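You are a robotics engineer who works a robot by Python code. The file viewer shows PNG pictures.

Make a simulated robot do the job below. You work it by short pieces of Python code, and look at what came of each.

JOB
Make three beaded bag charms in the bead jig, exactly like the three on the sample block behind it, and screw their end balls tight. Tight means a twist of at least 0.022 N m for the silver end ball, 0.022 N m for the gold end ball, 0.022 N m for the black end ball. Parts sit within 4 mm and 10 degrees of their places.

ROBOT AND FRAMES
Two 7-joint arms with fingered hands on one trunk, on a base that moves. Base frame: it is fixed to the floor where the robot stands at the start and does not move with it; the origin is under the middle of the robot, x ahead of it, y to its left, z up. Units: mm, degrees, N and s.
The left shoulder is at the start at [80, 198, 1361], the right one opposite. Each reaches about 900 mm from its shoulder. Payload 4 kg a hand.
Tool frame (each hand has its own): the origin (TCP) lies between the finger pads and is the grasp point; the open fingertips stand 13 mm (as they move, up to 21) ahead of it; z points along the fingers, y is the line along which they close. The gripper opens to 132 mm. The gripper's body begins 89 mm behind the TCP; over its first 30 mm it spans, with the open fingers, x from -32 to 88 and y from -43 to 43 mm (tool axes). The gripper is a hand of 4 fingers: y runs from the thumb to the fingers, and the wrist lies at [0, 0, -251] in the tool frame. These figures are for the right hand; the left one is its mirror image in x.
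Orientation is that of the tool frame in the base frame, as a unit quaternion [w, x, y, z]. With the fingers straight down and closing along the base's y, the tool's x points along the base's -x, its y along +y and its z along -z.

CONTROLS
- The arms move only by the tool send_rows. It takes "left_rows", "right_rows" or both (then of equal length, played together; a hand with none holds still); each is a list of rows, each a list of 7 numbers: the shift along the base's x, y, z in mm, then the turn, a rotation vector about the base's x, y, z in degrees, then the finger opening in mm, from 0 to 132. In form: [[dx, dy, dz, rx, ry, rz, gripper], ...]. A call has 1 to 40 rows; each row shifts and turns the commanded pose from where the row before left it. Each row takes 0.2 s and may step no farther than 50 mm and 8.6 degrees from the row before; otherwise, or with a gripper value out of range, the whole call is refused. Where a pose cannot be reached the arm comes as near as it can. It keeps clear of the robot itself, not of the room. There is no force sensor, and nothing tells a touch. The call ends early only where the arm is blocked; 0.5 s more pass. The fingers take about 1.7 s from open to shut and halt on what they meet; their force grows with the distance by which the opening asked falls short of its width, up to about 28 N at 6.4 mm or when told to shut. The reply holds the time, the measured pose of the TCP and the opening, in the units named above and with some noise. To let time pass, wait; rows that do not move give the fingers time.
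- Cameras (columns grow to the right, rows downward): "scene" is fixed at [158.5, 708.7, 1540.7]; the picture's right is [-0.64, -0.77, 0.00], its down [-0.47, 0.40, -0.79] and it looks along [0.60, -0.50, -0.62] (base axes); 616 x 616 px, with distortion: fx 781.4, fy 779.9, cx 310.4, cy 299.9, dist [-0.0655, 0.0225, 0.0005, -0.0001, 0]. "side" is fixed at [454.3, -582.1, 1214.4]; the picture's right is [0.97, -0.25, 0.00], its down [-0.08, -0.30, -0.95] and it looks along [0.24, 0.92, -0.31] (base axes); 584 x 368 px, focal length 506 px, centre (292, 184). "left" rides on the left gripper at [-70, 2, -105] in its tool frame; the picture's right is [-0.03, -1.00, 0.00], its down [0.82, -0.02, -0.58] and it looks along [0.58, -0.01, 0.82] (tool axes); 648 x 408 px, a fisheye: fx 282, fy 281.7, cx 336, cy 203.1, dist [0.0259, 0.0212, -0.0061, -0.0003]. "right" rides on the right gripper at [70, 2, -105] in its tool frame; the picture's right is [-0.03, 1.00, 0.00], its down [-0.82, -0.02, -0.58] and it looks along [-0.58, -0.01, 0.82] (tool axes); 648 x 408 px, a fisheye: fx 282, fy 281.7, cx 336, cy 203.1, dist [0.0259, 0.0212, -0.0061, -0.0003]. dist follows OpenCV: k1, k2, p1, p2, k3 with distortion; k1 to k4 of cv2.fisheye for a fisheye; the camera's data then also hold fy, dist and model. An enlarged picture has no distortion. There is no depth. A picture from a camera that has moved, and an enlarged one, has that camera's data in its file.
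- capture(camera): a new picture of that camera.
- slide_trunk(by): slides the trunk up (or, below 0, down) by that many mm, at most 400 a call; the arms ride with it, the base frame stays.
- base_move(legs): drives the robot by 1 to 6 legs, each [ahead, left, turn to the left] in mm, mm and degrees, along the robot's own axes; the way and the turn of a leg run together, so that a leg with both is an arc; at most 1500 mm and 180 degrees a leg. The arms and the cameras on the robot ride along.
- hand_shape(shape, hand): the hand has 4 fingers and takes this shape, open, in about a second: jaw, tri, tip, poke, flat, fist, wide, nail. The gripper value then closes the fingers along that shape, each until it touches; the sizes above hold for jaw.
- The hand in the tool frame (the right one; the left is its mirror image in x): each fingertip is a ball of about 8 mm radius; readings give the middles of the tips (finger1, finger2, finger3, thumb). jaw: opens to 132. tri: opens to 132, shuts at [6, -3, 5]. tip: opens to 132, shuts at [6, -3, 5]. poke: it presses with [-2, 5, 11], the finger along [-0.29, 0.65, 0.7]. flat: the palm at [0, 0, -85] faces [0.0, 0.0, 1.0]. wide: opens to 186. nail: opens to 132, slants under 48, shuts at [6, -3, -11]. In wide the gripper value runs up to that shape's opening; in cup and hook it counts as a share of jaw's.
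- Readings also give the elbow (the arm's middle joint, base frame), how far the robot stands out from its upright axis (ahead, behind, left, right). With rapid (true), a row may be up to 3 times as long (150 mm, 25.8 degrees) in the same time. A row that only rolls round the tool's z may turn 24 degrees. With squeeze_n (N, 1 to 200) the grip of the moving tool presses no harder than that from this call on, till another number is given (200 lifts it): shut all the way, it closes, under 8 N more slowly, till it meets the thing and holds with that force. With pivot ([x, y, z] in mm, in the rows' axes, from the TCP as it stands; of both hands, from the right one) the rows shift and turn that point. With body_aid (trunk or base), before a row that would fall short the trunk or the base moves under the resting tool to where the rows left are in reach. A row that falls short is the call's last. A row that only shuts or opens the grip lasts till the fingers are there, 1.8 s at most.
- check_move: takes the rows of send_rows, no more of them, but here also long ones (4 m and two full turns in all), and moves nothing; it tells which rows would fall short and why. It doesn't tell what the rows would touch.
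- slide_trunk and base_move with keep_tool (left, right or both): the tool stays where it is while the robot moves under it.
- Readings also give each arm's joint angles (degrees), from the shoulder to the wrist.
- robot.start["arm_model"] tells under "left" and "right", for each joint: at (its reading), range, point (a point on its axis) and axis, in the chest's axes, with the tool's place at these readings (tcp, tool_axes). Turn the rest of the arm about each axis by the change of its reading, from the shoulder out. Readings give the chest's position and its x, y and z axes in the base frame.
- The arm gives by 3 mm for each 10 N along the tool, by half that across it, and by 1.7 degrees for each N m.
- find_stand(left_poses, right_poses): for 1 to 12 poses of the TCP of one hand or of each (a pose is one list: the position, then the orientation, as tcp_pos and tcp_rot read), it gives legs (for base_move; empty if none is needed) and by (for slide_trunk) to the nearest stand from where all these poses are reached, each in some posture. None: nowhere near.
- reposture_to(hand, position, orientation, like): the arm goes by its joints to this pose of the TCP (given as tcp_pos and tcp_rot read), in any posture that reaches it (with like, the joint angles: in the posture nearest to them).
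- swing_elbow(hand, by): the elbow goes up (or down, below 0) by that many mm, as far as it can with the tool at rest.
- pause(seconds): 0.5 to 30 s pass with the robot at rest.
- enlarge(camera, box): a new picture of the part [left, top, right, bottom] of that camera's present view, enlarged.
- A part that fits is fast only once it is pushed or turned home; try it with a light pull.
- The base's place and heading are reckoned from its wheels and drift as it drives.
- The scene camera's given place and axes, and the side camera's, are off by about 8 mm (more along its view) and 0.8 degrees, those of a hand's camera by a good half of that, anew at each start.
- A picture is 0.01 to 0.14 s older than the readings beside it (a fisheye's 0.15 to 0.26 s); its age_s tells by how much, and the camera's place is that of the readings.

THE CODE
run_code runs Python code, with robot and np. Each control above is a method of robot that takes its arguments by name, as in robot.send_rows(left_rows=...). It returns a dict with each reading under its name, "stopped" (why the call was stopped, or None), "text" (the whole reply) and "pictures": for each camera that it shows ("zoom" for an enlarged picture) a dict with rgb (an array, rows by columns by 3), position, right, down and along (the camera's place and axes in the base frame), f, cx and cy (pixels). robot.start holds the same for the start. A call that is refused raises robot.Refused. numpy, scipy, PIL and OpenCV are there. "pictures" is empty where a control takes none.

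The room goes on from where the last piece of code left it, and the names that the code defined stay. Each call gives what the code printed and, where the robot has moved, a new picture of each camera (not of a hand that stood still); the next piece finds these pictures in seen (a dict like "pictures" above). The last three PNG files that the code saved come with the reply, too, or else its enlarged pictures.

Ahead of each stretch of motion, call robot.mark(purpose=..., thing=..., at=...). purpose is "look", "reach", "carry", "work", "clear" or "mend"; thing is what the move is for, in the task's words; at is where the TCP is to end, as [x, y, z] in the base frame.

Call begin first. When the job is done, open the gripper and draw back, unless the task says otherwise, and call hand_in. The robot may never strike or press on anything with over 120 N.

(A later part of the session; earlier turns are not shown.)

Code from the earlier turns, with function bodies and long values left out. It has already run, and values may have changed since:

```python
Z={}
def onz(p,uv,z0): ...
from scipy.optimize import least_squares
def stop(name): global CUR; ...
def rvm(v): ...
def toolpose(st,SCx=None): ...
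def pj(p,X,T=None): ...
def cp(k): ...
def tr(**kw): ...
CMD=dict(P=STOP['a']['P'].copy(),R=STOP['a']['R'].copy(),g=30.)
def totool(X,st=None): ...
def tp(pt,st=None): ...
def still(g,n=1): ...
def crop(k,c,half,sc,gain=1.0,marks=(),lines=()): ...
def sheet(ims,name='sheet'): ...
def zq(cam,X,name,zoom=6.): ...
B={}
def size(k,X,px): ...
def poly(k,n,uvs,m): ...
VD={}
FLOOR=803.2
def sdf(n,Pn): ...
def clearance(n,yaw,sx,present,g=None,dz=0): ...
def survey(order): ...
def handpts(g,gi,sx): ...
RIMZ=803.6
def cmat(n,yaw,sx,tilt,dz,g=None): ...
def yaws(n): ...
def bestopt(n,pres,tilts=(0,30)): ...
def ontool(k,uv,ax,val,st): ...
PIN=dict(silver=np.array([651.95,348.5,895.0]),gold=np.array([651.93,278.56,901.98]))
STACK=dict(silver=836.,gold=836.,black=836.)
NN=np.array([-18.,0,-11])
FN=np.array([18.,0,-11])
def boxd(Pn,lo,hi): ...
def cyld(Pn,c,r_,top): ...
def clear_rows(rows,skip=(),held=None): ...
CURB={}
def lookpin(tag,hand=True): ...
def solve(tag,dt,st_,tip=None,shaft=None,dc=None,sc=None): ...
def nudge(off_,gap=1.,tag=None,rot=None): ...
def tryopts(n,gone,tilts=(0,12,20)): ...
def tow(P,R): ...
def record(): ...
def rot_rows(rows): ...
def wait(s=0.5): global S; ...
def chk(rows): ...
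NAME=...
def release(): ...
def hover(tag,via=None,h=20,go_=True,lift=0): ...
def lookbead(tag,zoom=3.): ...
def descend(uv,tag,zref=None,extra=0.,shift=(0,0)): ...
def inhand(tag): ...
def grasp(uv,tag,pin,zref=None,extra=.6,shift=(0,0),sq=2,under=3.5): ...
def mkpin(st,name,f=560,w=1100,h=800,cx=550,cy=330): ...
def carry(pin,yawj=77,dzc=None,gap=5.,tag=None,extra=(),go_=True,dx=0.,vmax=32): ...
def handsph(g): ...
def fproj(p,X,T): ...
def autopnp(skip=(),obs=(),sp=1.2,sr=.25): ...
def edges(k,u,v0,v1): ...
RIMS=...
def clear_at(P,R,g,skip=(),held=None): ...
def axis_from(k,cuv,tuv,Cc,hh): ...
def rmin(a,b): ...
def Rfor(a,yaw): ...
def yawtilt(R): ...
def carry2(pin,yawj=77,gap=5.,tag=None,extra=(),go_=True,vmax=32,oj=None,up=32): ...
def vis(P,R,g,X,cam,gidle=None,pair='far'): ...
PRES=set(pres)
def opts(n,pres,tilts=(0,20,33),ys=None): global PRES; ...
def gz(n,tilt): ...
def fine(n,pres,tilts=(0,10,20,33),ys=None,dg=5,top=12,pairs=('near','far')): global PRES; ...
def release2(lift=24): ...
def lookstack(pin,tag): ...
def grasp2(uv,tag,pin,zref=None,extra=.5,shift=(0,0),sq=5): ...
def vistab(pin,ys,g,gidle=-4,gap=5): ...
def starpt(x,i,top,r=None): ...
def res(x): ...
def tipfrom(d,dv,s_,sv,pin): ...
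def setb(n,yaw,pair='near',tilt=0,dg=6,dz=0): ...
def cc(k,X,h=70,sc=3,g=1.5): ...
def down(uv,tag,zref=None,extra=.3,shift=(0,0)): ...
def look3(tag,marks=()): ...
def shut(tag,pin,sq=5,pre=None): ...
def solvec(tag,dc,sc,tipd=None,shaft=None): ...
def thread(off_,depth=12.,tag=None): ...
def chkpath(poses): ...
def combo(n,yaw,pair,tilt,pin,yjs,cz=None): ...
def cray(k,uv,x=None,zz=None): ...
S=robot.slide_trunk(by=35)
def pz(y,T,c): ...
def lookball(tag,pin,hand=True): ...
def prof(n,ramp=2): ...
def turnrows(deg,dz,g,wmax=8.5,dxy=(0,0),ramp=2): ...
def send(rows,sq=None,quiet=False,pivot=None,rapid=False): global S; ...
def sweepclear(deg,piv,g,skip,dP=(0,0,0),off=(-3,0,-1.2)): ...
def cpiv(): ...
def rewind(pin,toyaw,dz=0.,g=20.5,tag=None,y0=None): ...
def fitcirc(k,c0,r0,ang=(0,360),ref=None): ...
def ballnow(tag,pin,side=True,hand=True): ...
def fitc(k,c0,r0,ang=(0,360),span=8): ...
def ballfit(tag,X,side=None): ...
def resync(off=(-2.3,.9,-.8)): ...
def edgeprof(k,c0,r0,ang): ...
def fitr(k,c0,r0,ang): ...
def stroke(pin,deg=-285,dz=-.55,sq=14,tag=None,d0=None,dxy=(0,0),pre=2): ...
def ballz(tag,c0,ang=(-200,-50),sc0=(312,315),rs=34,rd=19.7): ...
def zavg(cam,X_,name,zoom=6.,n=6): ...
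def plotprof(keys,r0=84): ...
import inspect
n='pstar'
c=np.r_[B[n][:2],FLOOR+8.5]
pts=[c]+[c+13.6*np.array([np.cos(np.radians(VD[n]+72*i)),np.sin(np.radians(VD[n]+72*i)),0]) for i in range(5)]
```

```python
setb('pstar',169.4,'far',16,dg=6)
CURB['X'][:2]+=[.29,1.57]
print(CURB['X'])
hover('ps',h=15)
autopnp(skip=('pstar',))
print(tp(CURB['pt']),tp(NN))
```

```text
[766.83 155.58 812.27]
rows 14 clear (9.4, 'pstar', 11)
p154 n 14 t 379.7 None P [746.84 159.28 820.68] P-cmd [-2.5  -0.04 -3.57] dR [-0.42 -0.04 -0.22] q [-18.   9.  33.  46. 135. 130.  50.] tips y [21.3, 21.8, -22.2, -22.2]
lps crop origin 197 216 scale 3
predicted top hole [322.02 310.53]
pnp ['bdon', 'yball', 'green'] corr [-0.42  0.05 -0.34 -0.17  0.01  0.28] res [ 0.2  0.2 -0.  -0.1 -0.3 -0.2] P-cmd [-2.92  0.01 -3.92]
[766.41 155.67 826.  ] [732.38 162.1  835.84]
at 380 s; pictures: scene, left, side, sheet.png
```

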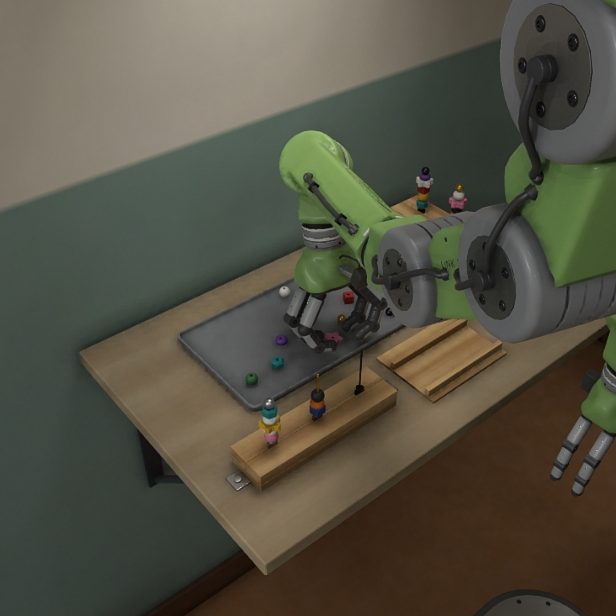

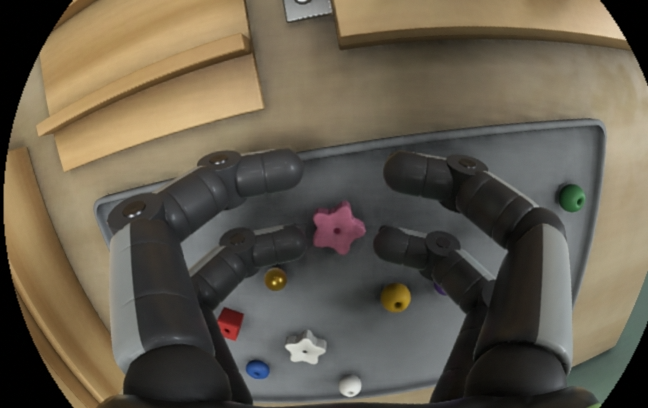

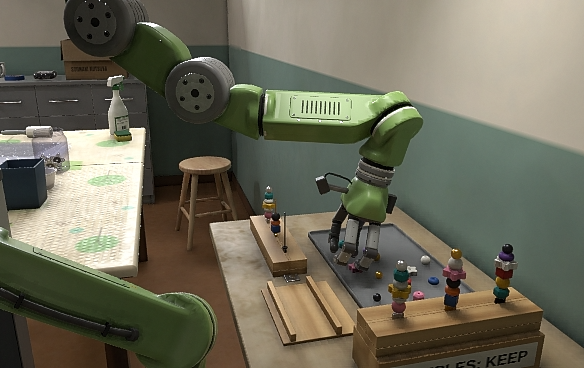

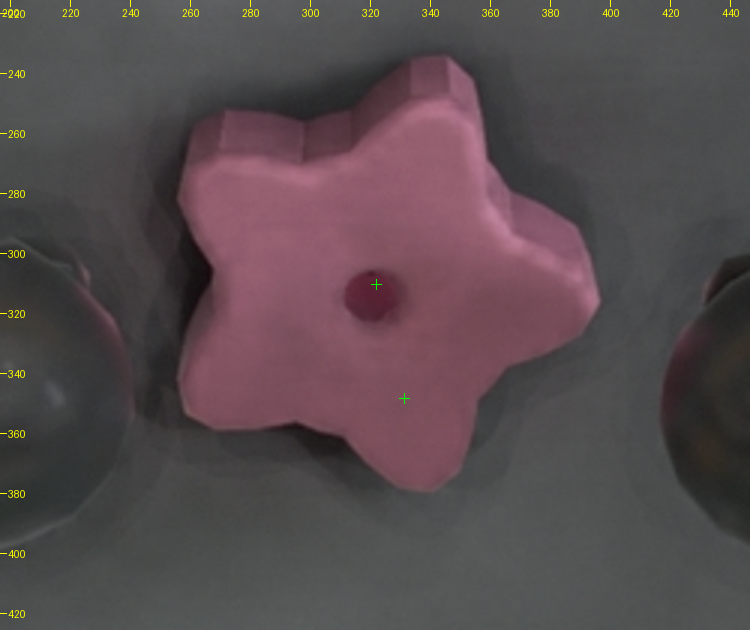

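```python
down((320.3,314),'ps',zref=810.8,extra=1.2,shift=(.29,1.57))
print(tp(NN),S['left_fingertips'])
```

```text
seen at [766.99 153.67 810.8 ] shift [ 0.45 -0.34]
move [  0.87  -0.43 -14.93]
p155 n 6 t 381.1 None P [746.42 158.8  807.44] P-cmd [-3.78 -0.09 -1.88] dR [-0.48 -0.21 -0.14] q [-18.  11.  30.  45. 138. 126.  52.] tips y [21.3, 22.2, -22.2, -22.2]
pnp ['yball', 'green'] corr [ 0.45 -0.36 -0.56 -0.37  0.02  0.02] res [ 0.3  0.1 -0.7 -0.1] P-cmd [-3.33 -0.46 -2.44]
pinch at [766.84 154.74 812.62] want [766.83 155.58 812.27]
lpsa crop origin 211 204 scale 2
spsa crop origin 217 213 scale 2
dpsa crop origin 222 121 scale 3
[732.8  161.32 822.33] [[-17.8, 21.3, -11.3], [18.3, 22.2, -10.8], [18.3, -22.2, -10.3], [-18.3, -22.2, -11.2]]
at 381 s; pictures: scene, left, side, sheet.png
```

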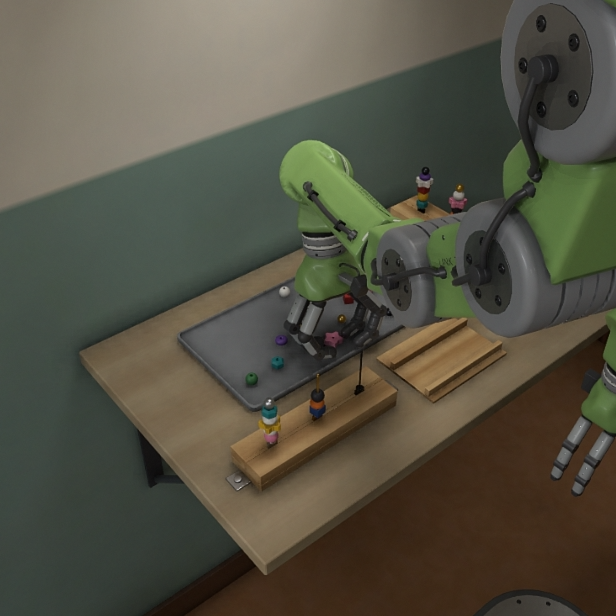

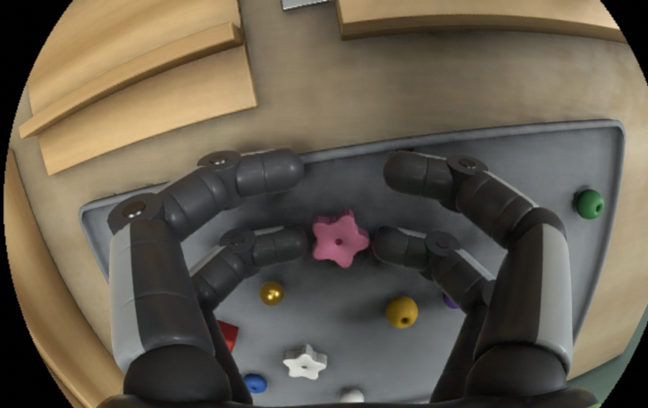

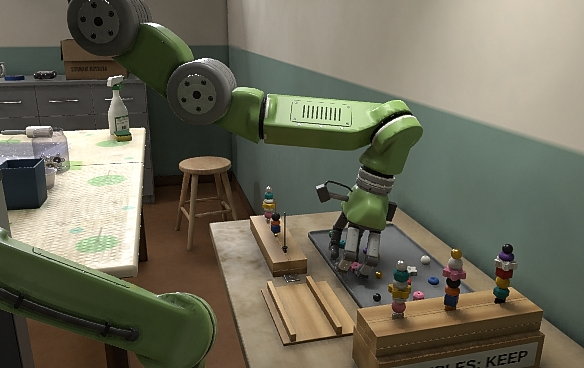

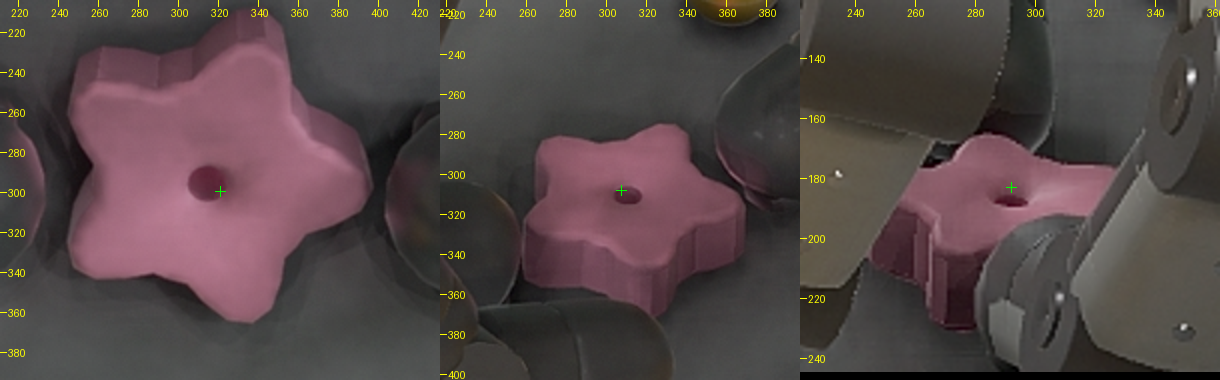

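```python
b=CURB;P,R=toolpose(CUR);b['a']=R.T@np.array([0,0,1.])
send([[0.4,0,-.3,0,0,0,b['g']]]+still(0,7),sq=14)
sheet(look3('psb'));print(S['left_fingertips'])
```

```text
p156 n 8 t 387.6 None P [745.87 160.04 805.41] P-cmd [-4.74  1.15 -3.61] dR [-0.45 -0.11 -0.24] q [-18.  11.  30.  45. 138. 126.  52.] tips y [4.7, 17.1, -18.2, -7.7]
lpsb crop origin 211 204 scale 2
spsb crop origin 218 214 scale 2
dpsb crop origin 223 121 scale 3
[[-17.7, 4.7, -10.8], [18.4, 17.1, -12.1], [17.0, -18.2, -11.6], [-18.0, -7.7, -12.3]]
at 389 s; pictures: scene, left, side, sheet.png
```

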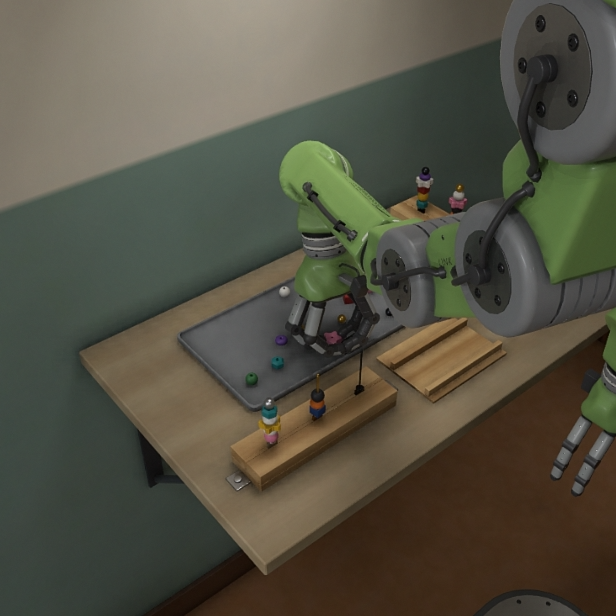

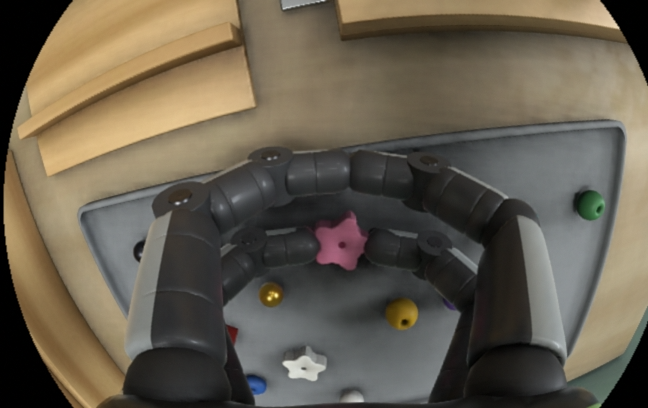

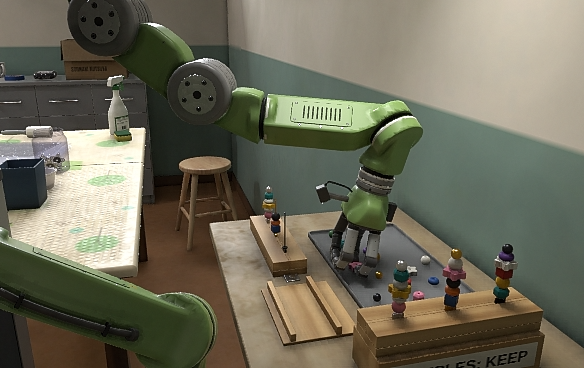

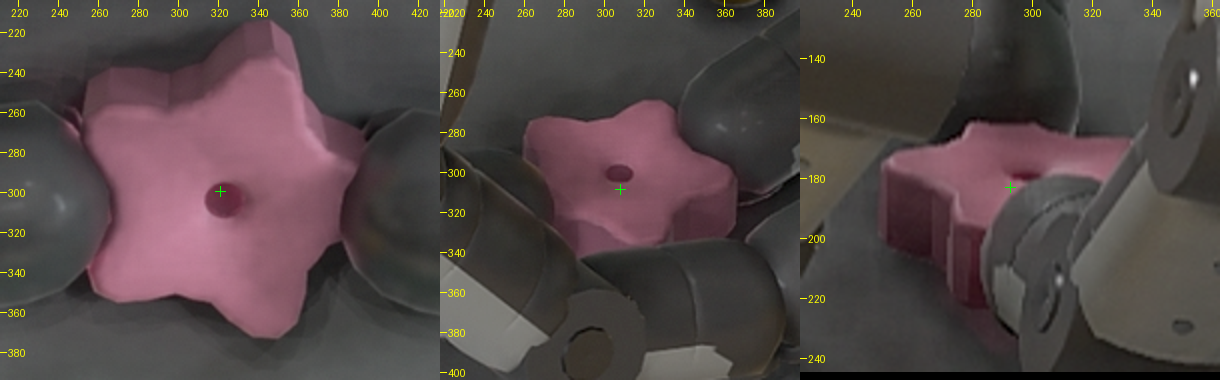

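```python
robot.mark(purpose='carry',thing=NAME['pstar'],at=list(PIN['gold']+[0,0,-8]))
send([[0,0,d,0,0,0,0] for d in(2,4,5,4,0,0)])
X=tp(CURB['pt']);zq('scene',X,'spsc',6);zq('side',X,'dpsc',6);zq('left',X,'lpsc',3)
sheet([crop('lpsc',pj(Z['lpsc'],X),(90,95),3,1.3),crop('spsc',pj(Z['spsc'],X),(70,70),4,1.3),crop('dpsc',pj(Z['dpsc'],X),(60,56),5,1.3)]);print(S['left_fingertips'])
```

```text
p157 n 6 t 391.1 None P [747.02 158.57 820.84] P-cmd [-3.58 -0.32 -3.18] dR [-0.42 -0.07 -0.27] q [-18.   9.  33.  46. 135. 130.  50.] tips y [4.7, 17.1, -18.2, -7.7]
lpsc crop origin 231 204 scale 3
spsc crop origin 238 239 scale 4
dpsc crop origin 232 128 scale 5
[[-17.7, 4.7, -10.8], [18.4, 17.1, -12.1], [17.0, -18.2, -11.6], [-18.0, -7.7, -12.3]]
at 393 s; pictures: scene, left, side, sheet.png
```

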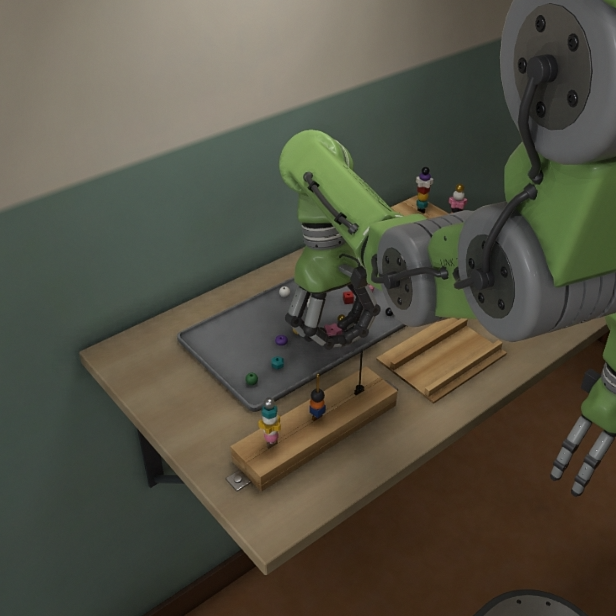

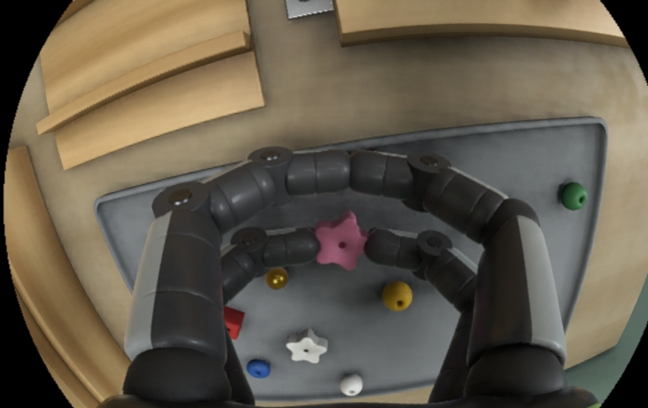

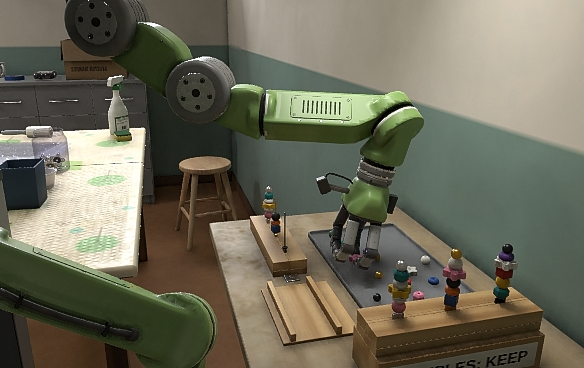

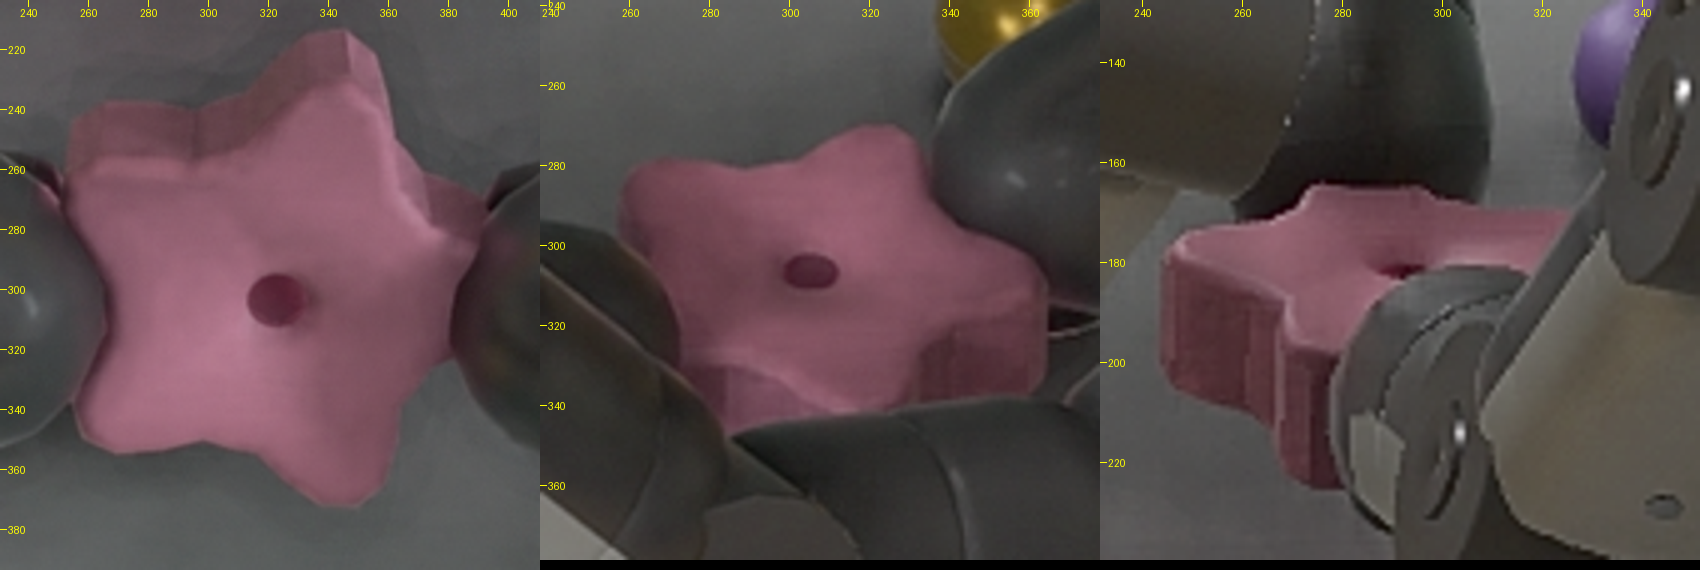

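```python
def starfit(obs,X0,a0,r=13.3,h=8.6,dish=.8):
    def pt(x,i,top):
        if i is None: v=np.array([0,0,h/2-dish])
        else: a=np.radians(a0+72*i);v=np.array([r*np.cos(a),r*np.sin(a),h/2*(1 if top else -1)])
        return x[:3]+rvm(x[3:6])@v
    def res(x):
        out=[]
        for k,i,top,uv in obs:
            o=x[6:8] if k[0]=='l' else 0
            out+=list((pj(Z[k],pt(x,i,top))+o-uv)*(1.5 if i is None else 1))
        return np.r_[out,x[6:8]/5]
    s=least_squares(lambda y:res(np.r_[X0,0,0,0,0,0]+y),np.zeros(8),method='lm');x=np.r_[X0,0,0,0,0,0]+s.x
    a=rvm(x[3:6])@np.array([0,0,1.]);print('centre',x[:3],'axis',a,'tilt',np.degrees(np.arccos(a[2])),'rot',x[3:6],'off',x[6:8],'res',s.fun.round(1));return x,a,pt
obs=[('lpsc',2,1,(345,232)),('lpsc',2,0,(345,214)),('lpsc',3,1,(256,262)),('lpsc',3,0,(258,240)),('lpsc',4,1,(262,350)),('lpsc',0,1,(345,371)),('lpsc',None,1,(322.7,303.5)),
('spsc',0,1,(261,282)),('spsc',4,1,(326,271.5)),('spsc',3,1,(364,311)),('spsc',3,0,(363,336)),('spsc',None,1,(305,306.5)),
('dpsc',2,1,(245.5,177.5)),('dpsc',2,0,(244.5,203.5)),('dpsc',3,1,(270,195.5)),('dpsc',3,0,(269,223.5)),('dpsc',None,1,(292,181.5))]
x,a,pt=starfit(obs,tp(FN)-[0,0,3],7.4)
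P,R=toolpose(CUR);print(totool(x[:3]),R.T@a,CURB['a'])
pts=[pt(x,i,t) for i in range(5) for t in(0,1)]+[pt(x,None,1)]
X=tp(FN)
sheet([crop('lpsc',pj(Z['lpsc'],X),(90,95),3,1.3,marks=pts),crop('spsc',pj(Z['spsc'],X),(70,70),4,1.3,marks=pts),crop('dpsc',pj(Z['dpsc'],X),(60,56),5,1.3,marks=pts)])
```

```text
centre [767.03 155.49 823.49] axis [-0.01  0.03  1.  ] tilt 1.6428017748207824 rot [-1.54 -0.57  1.78] off [-3.43  2.42] res [ 3.   0.7 -0.9  0.2 -0.3  0.5 -0.2  2.3 -3.1 -1.9  2.2  0.2 -0.4 -1.4  1.8 -0.9  1.  -0.4 -1.8 -1.8 -1.4  0.1  1.   2.9 -0.6 -2.  -0.2 -0.8  2.4  0.8  2.7
  0.4 -1.7  0.2 -0.7  0.5]
[18.73 -0.73 -8.07] [-0.29 -0.02 -0.96] [-0.27  0.01 -0.96]
lpsc crop origin 231 204 scale 3
spsc crop origin 238 239 scale 4
dpsc crop origin 232 128 scale 5
at 393 s; pictures: sheet.png
```

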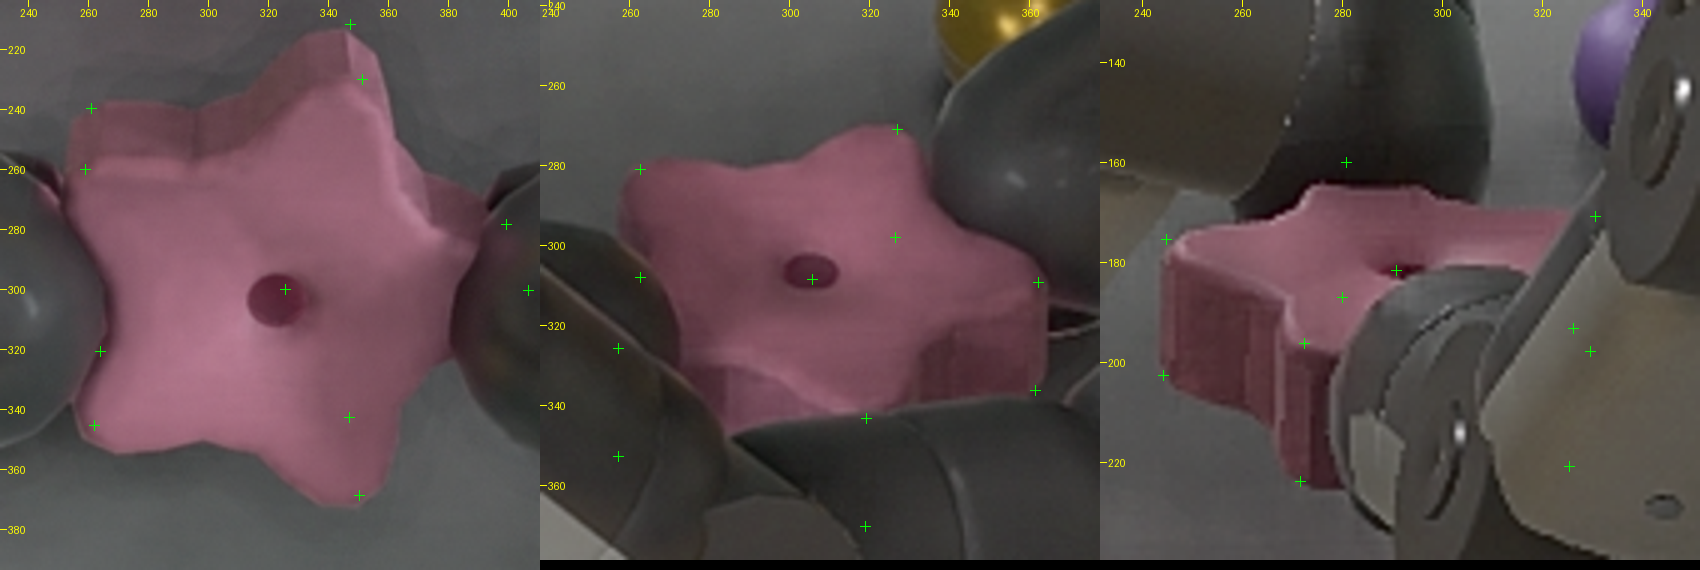

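```python
print(tipfrom('dskb',(291,90.6),'sskb',(310.2,248),'gold'))
CURB['c']=totool(x[:3]);CURB['a']=R.T@a
carry2('gold',108,gap=4.5,oj=(np.array([-3.2,0,-3.3]),np.eye(3)),tag='psj')
```

```text
[651.73 278.92 901.94]
rows 14 clear (22.7, 'silverstack', 11)
p158 n 14 t 398.4 None P [644.57 297.18 909.17] P-cmd [-3.52 -0.46 -2.42] dR [-0.34  0.16 -0.29] q [-12. -48.  80.  66. 116. 133. -23.] tips y [4.7, 17.1, -18.2, -7.7]
dpsj crop origin 251 137 scale 5
spsj crop origin 245 228 scale 3
lpsj crop origin 234 148 scale 2
pred top: side [290.25 164.41] scene [311.38 283.82]  tip: side [291.48 206.73] scene [307.38 334.94]
at 400 s; pictures: scene, left, side, sheet.png
```

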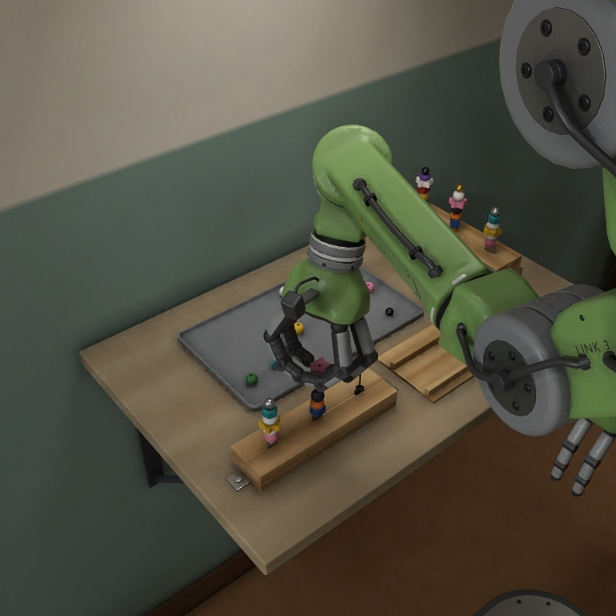

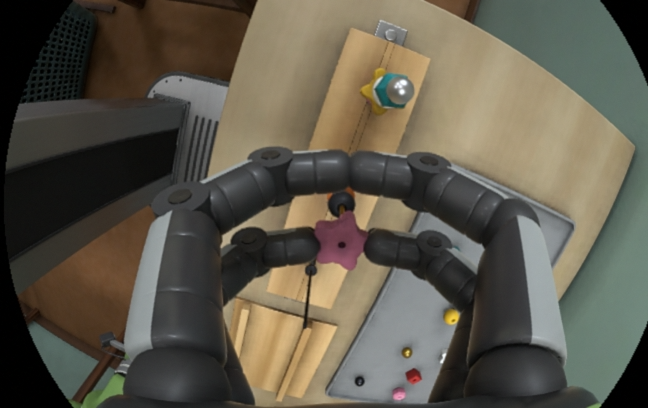

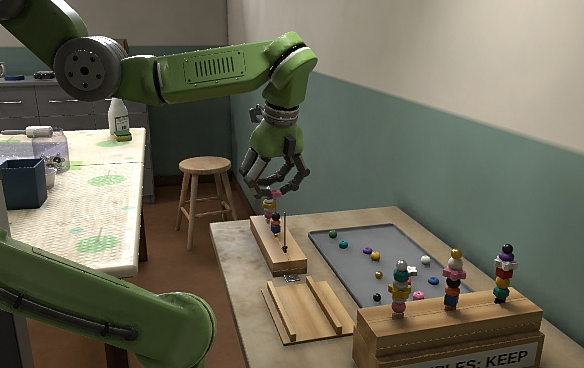

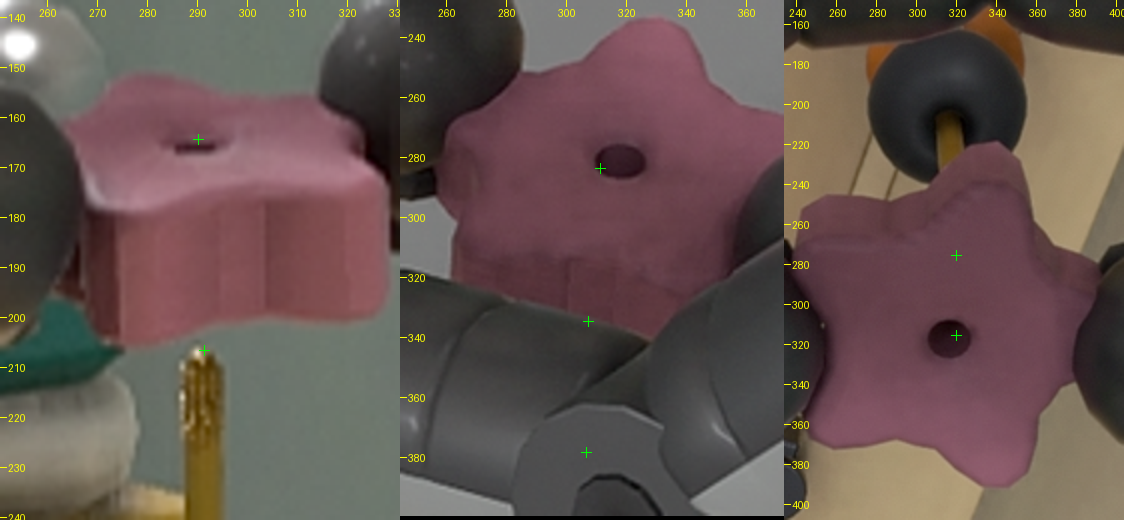

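```python
PIN['gold']=np.array([651.73,278.9,901.94])
top,e=tr(dpsj=(289.5,165.7),spsj=(318,281.2));print(top,e,totool(top))
print(pj(Z['dpsj'],PIN['gold']))
o=top+[0,0,.8]-[0,0,8.6]-PIN['gold'];print(o)
print('hand',onz(cp('lpsj'),(316.5,317),top[2]),onz(cp('lpsj'),(316.5,204),873))
```

```text
[650.93 276.75 915.95] [0.1, 0.1] [ 18.61   0.07 -12.56]
[290.99 206.42]
[-0.8  -2.15  6.21]
hand [650.97 277.75 915.95] [651.37 281.1  873.  ]
at 400 s; pictures: none, as the robot has not moved
```

```python
send([[.5,1.4,-1.5,0,0,0,0],[.3,.75,-2.,0,0,0,0]]+still(0,2));lookpin('psk')
```

```text
p159 n 4 t 402.9 None P [644.91 298.66 904.61] P-cmd [-3.98 -1.13 -3.48] dR [-0.46  0.1  -0.34] q [-12. -47.  79.  66. 116. 132. -23.] tips y [4.7, 17.1, -18.2, -7.7]
dpsk crop origin 251 146 scale 5
spsk crop origin 244 238 scale 3
lpsk crop origin 232 157 scale 2
pred top: side [290.34 179.83] scene [307.18 302.96]  tip: side [291.01 209.01] scene [309.29 335.89]
at 405 s; pictures: scene, left, side, sheet.png
```

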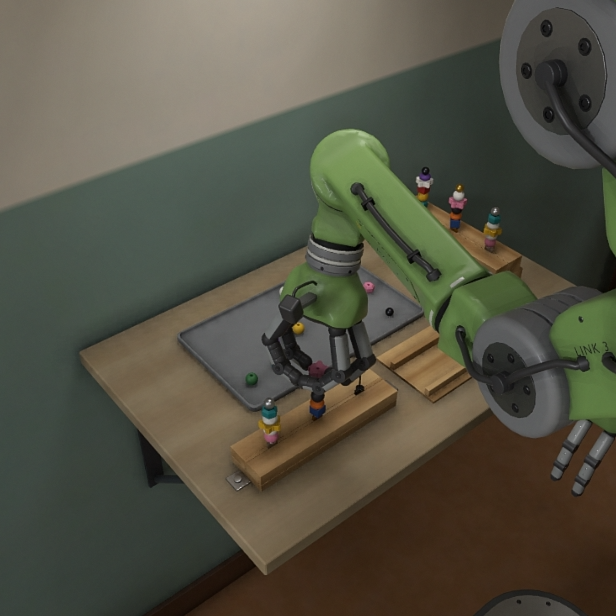

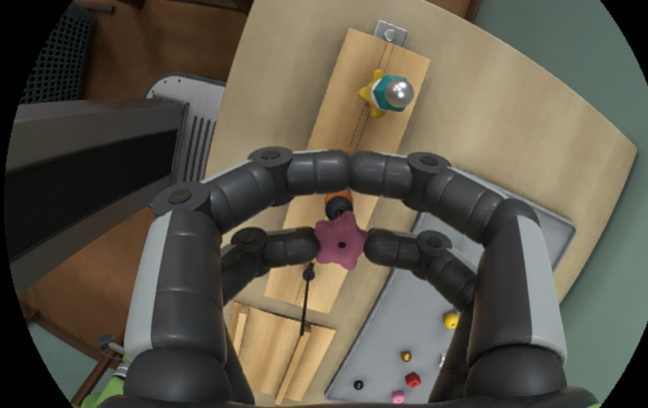

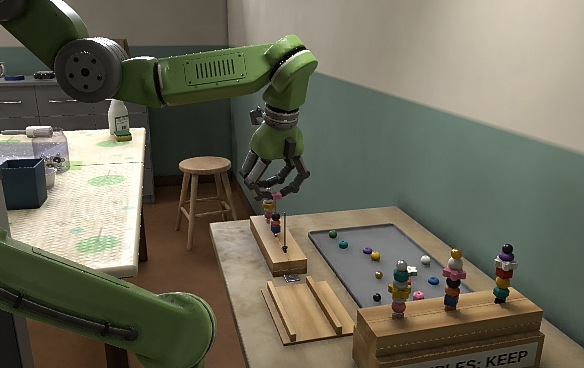

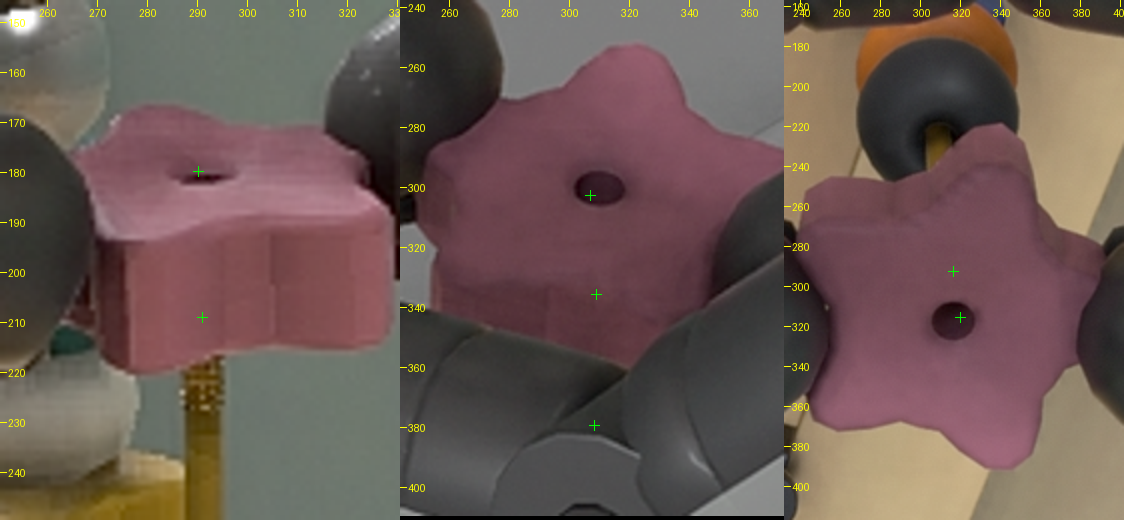

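```python
top,e=tr(dpsk=(291.2,181),spsk=(310.2,300.3));o=top+[0,0,.8]-[0,0,8.6]-PIN['gold'];print(top,e,o)
if np.linalg.norm(o[:2])<1: thread(o,9,'pst')
```

```text
[651.85 278.64 911.27] [0.1, 0.1] [ 0.12 -0.26  1.53]
p160 n 9 t 408.4 None P [644.4  300.24 894.02] P-cmd [-4.36  0.2  -3.54] dR [-0.38  0.21 -0.33] q [-12. -46.  77.  66. 118. 130. -21.] tips y [4.7, 17.1, -18.2, -7.7]
dpst crop origin 249 161 scale 5
spst crop origin 242 259 scale 3
lpst crop origin 233 176 scale 2
pred top: side [287.84 210.64] scene [302.05 346.97]  tip: side [291.01 209.01] scene [309.29 335.89]
at 410 s; pictures: scene, left, side, sheet.png
```

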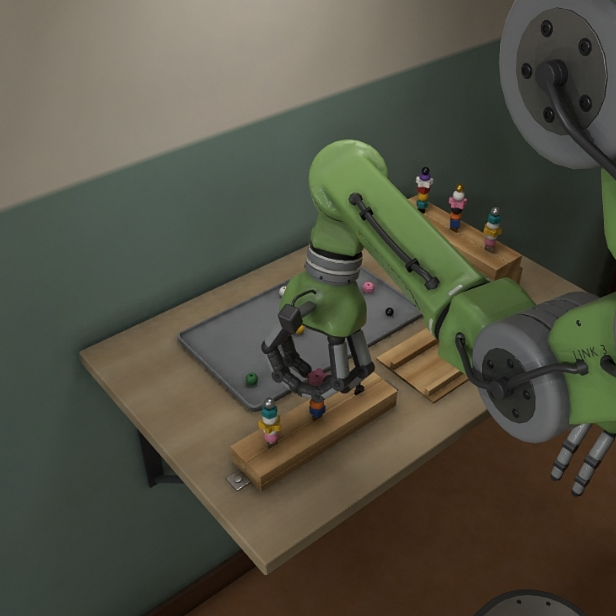

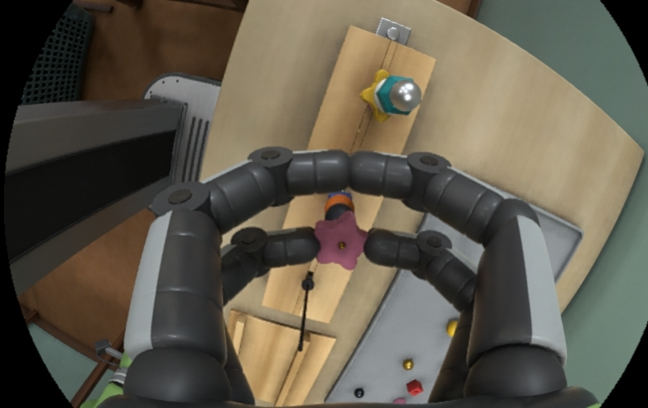

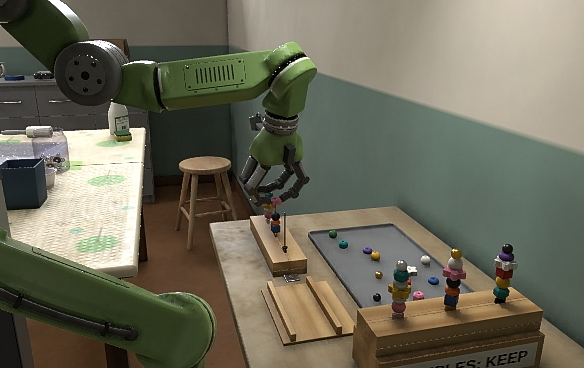

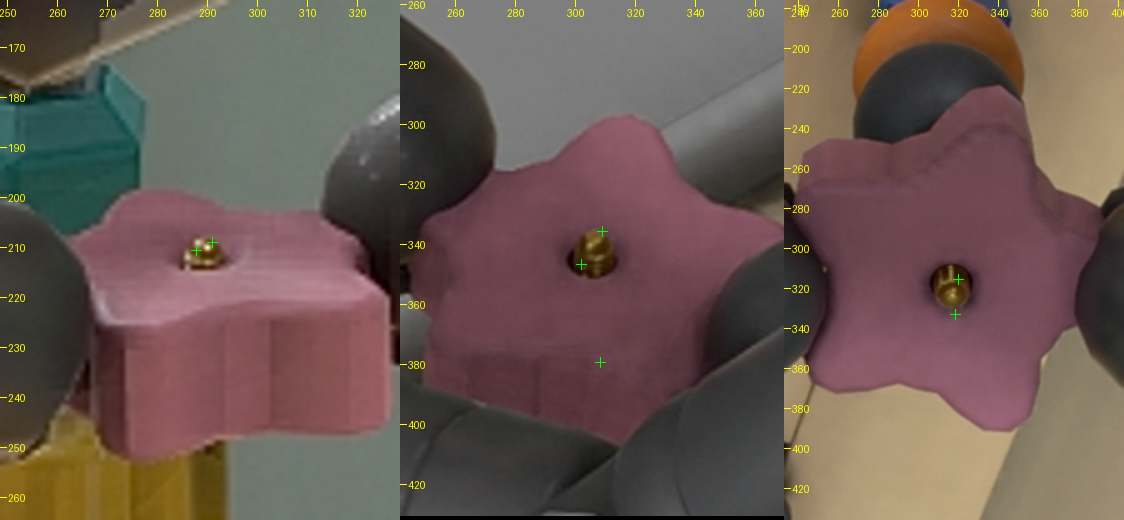

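```python
send([[0,0,-2.5,0,0,0,0]]*2,quiet=True)
robot.mark(purpose='clear',thing=NAME['pstar'],at=list(CMD['P']+[0,0,29]))
send(still(31,2),sq=200);STACK['gold']+=8.6
sheet(lookstack('gold','ps'))
print(fine('wball',PRES,tilts=(20,33),pairs=('far',),dg=6))
```

```text
p162 n 2 t 414.8 None P [644.04 301.13 889.86] P-cmd [-4.73  1.08 -2.7 ] dR [-0.26  0.06 -0.23] q [-12. -46.  76.  66. 118. 130. -20.] tips y [24.4, 23.9, -22.8, -23.2]
dsps crop origin 232 60 scale 2
ssps crop origin 238 183 scale 2
['0/33f:11.1rim(m15)', '0/20f:10.4wall(m13)', '5/33f:9.5rim(m19)', '-5/33f:9.5rim(m10)', '5/20f:9.5rim(m15)', '-5/20f:9.5rim(m11)', '10/20f:7.9rim(m18)', '10/33f:7.9rim(m23)', '-10/20f:7.9rim(m9)', '-10/33f:7.9rim(m6)', '15/20f:6.3rim(m20)', '-15/20f:6.3rim(m7)']
at 415 s; pictures: scene, left, side, sheet.png
```

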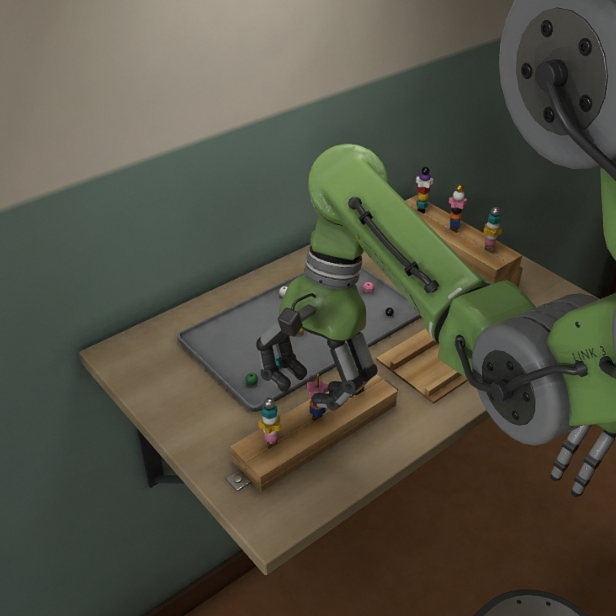

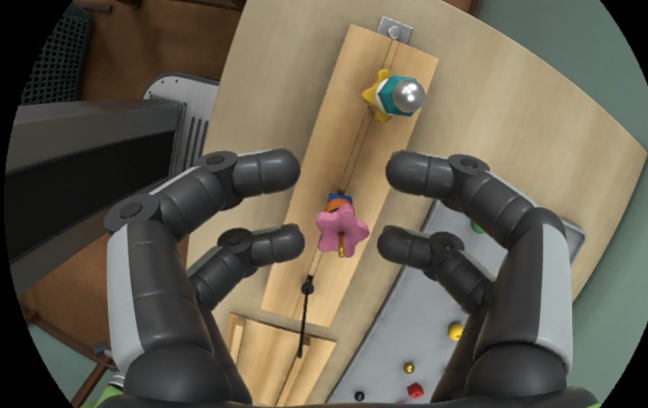

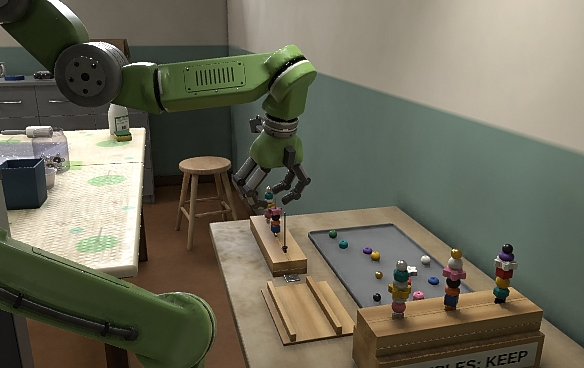

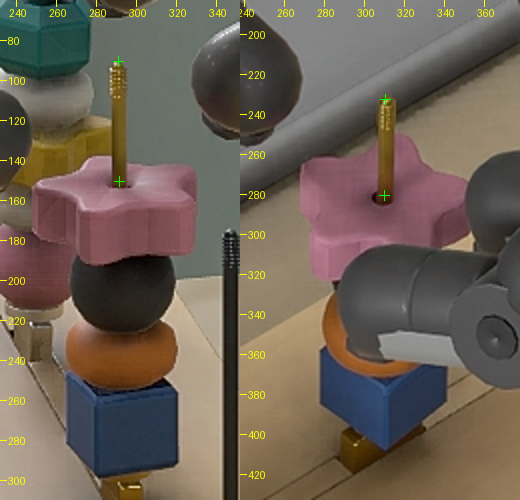

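```python
print(tipfrom('dsps',(290.6,91),'ssps',(310.6,236),'gold'))
setb('wball',5,'far',33)
rows=hover('wb',h=15,lift=34,go_=False)
print(np.round(rows[:4],1))
hover('wb',h=15,lift=34)
autopnp(skip=('wball',))
```

```text
[651.62 278.99 901.94]
rows 20 clear (9.7, 'wball', 17)
[[  0.    0.    6.7  -0.   -0.    0.   31. ]
 [  1.2  -0.6  17.7   0.    0.    0.   31. ]
 [ 12.4  -6.4   8.9   0.7   0.   -4.5  30.2]
 [ 21.9 -11.2  -0.3   1.2   0.1  -7.5  28.8]]
rows 20 clear (9.7, 'wball', 17)
p163 n 20 t 419.5 None P [912.9  144.45 829.62] P-cmd [-3.33 -0.13 -2.06] dR [ 0.45  0.18 -0.24] q [-22.  -1.  46.  37. 146.  63. -74.] tips y [18.9, 20.0, -18.9, -19.7]
lwb crop origin 195 208 scale 3
predicted top hole [320.44 303.44]
pnp ['yball'] corr [ 2.58 -0.86 -0.27 -0.04 -0.1   0.02] res [ 0.2 -0.3] P-cmd [-0.76 -0.98 -2.33]
at 420 s; pictures: scene, left, side, sheet.png
```

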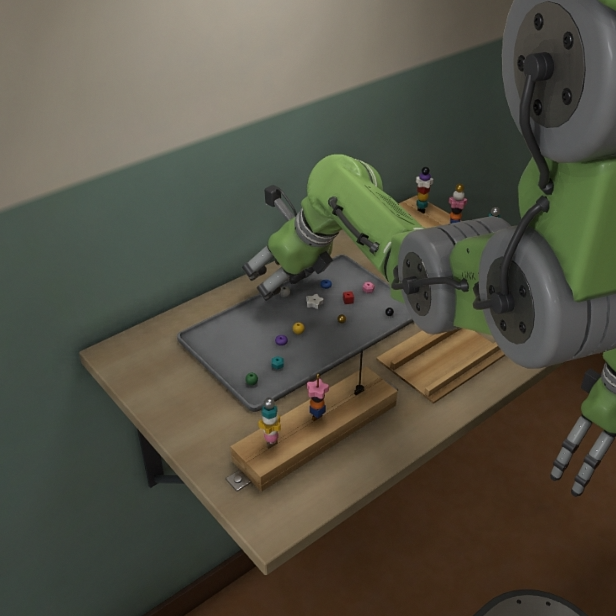

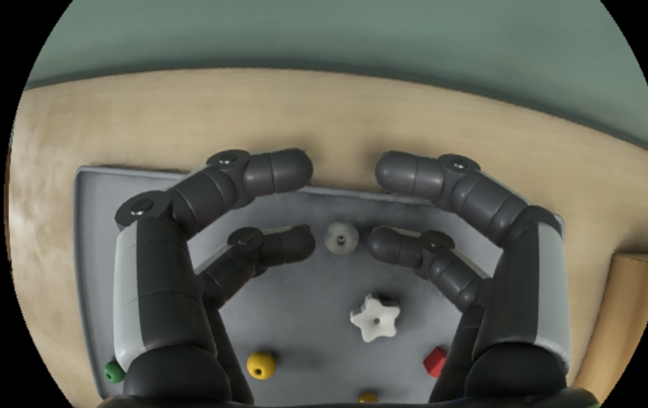

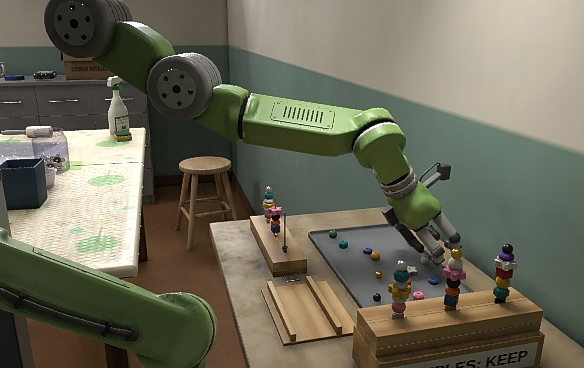

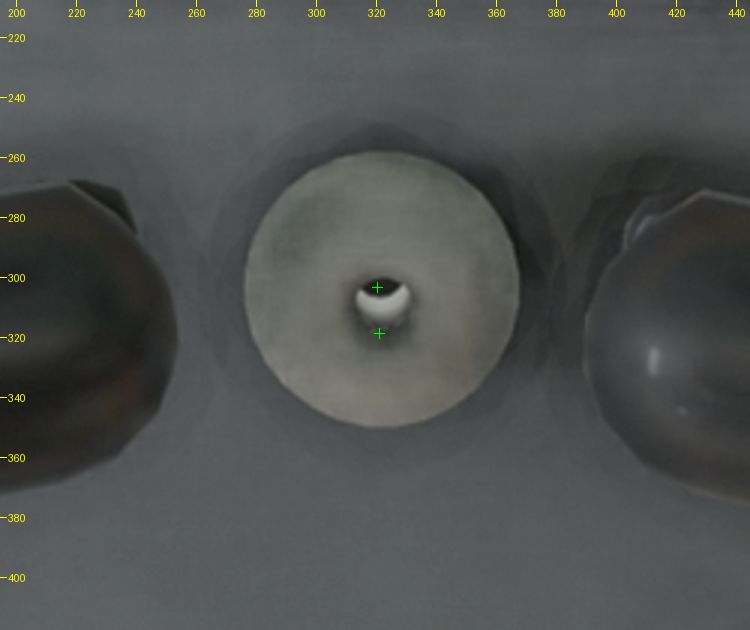

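```python
down((322,303.7),'wb',zref=810.9,extra=.7)
```

```text
seen at [894.11 141.31 810.9 ] shift [ 1.38 -1.43]
move [ -0.35  -0.53 -15.99]
p164 n 6 t 421.2 None P [912.11 144.8  813.92] P-cmd [-3.77  0.76 -1.77] dR [ 0.41  0.17 -0.18] q [-22.   1.  43.  35. 146.  60. -73.] tips y [18.9, 20.0, -18.9, -19.7]
pnp [] corr [ 0.  0. -0. -0. -0. -0.] res [] P-cmd [-3.77  0.76 -1.77]
pinch at [891.1  143.04 813.39] want [892.73 142.74 813.5 ]
lwba crop origin 211 204 scale 2
swba crop origin 219 213 scale 2
dwba crop origin 222 122 scale 3
at 421 s; pictures: scene, left, side, sheet.png
```

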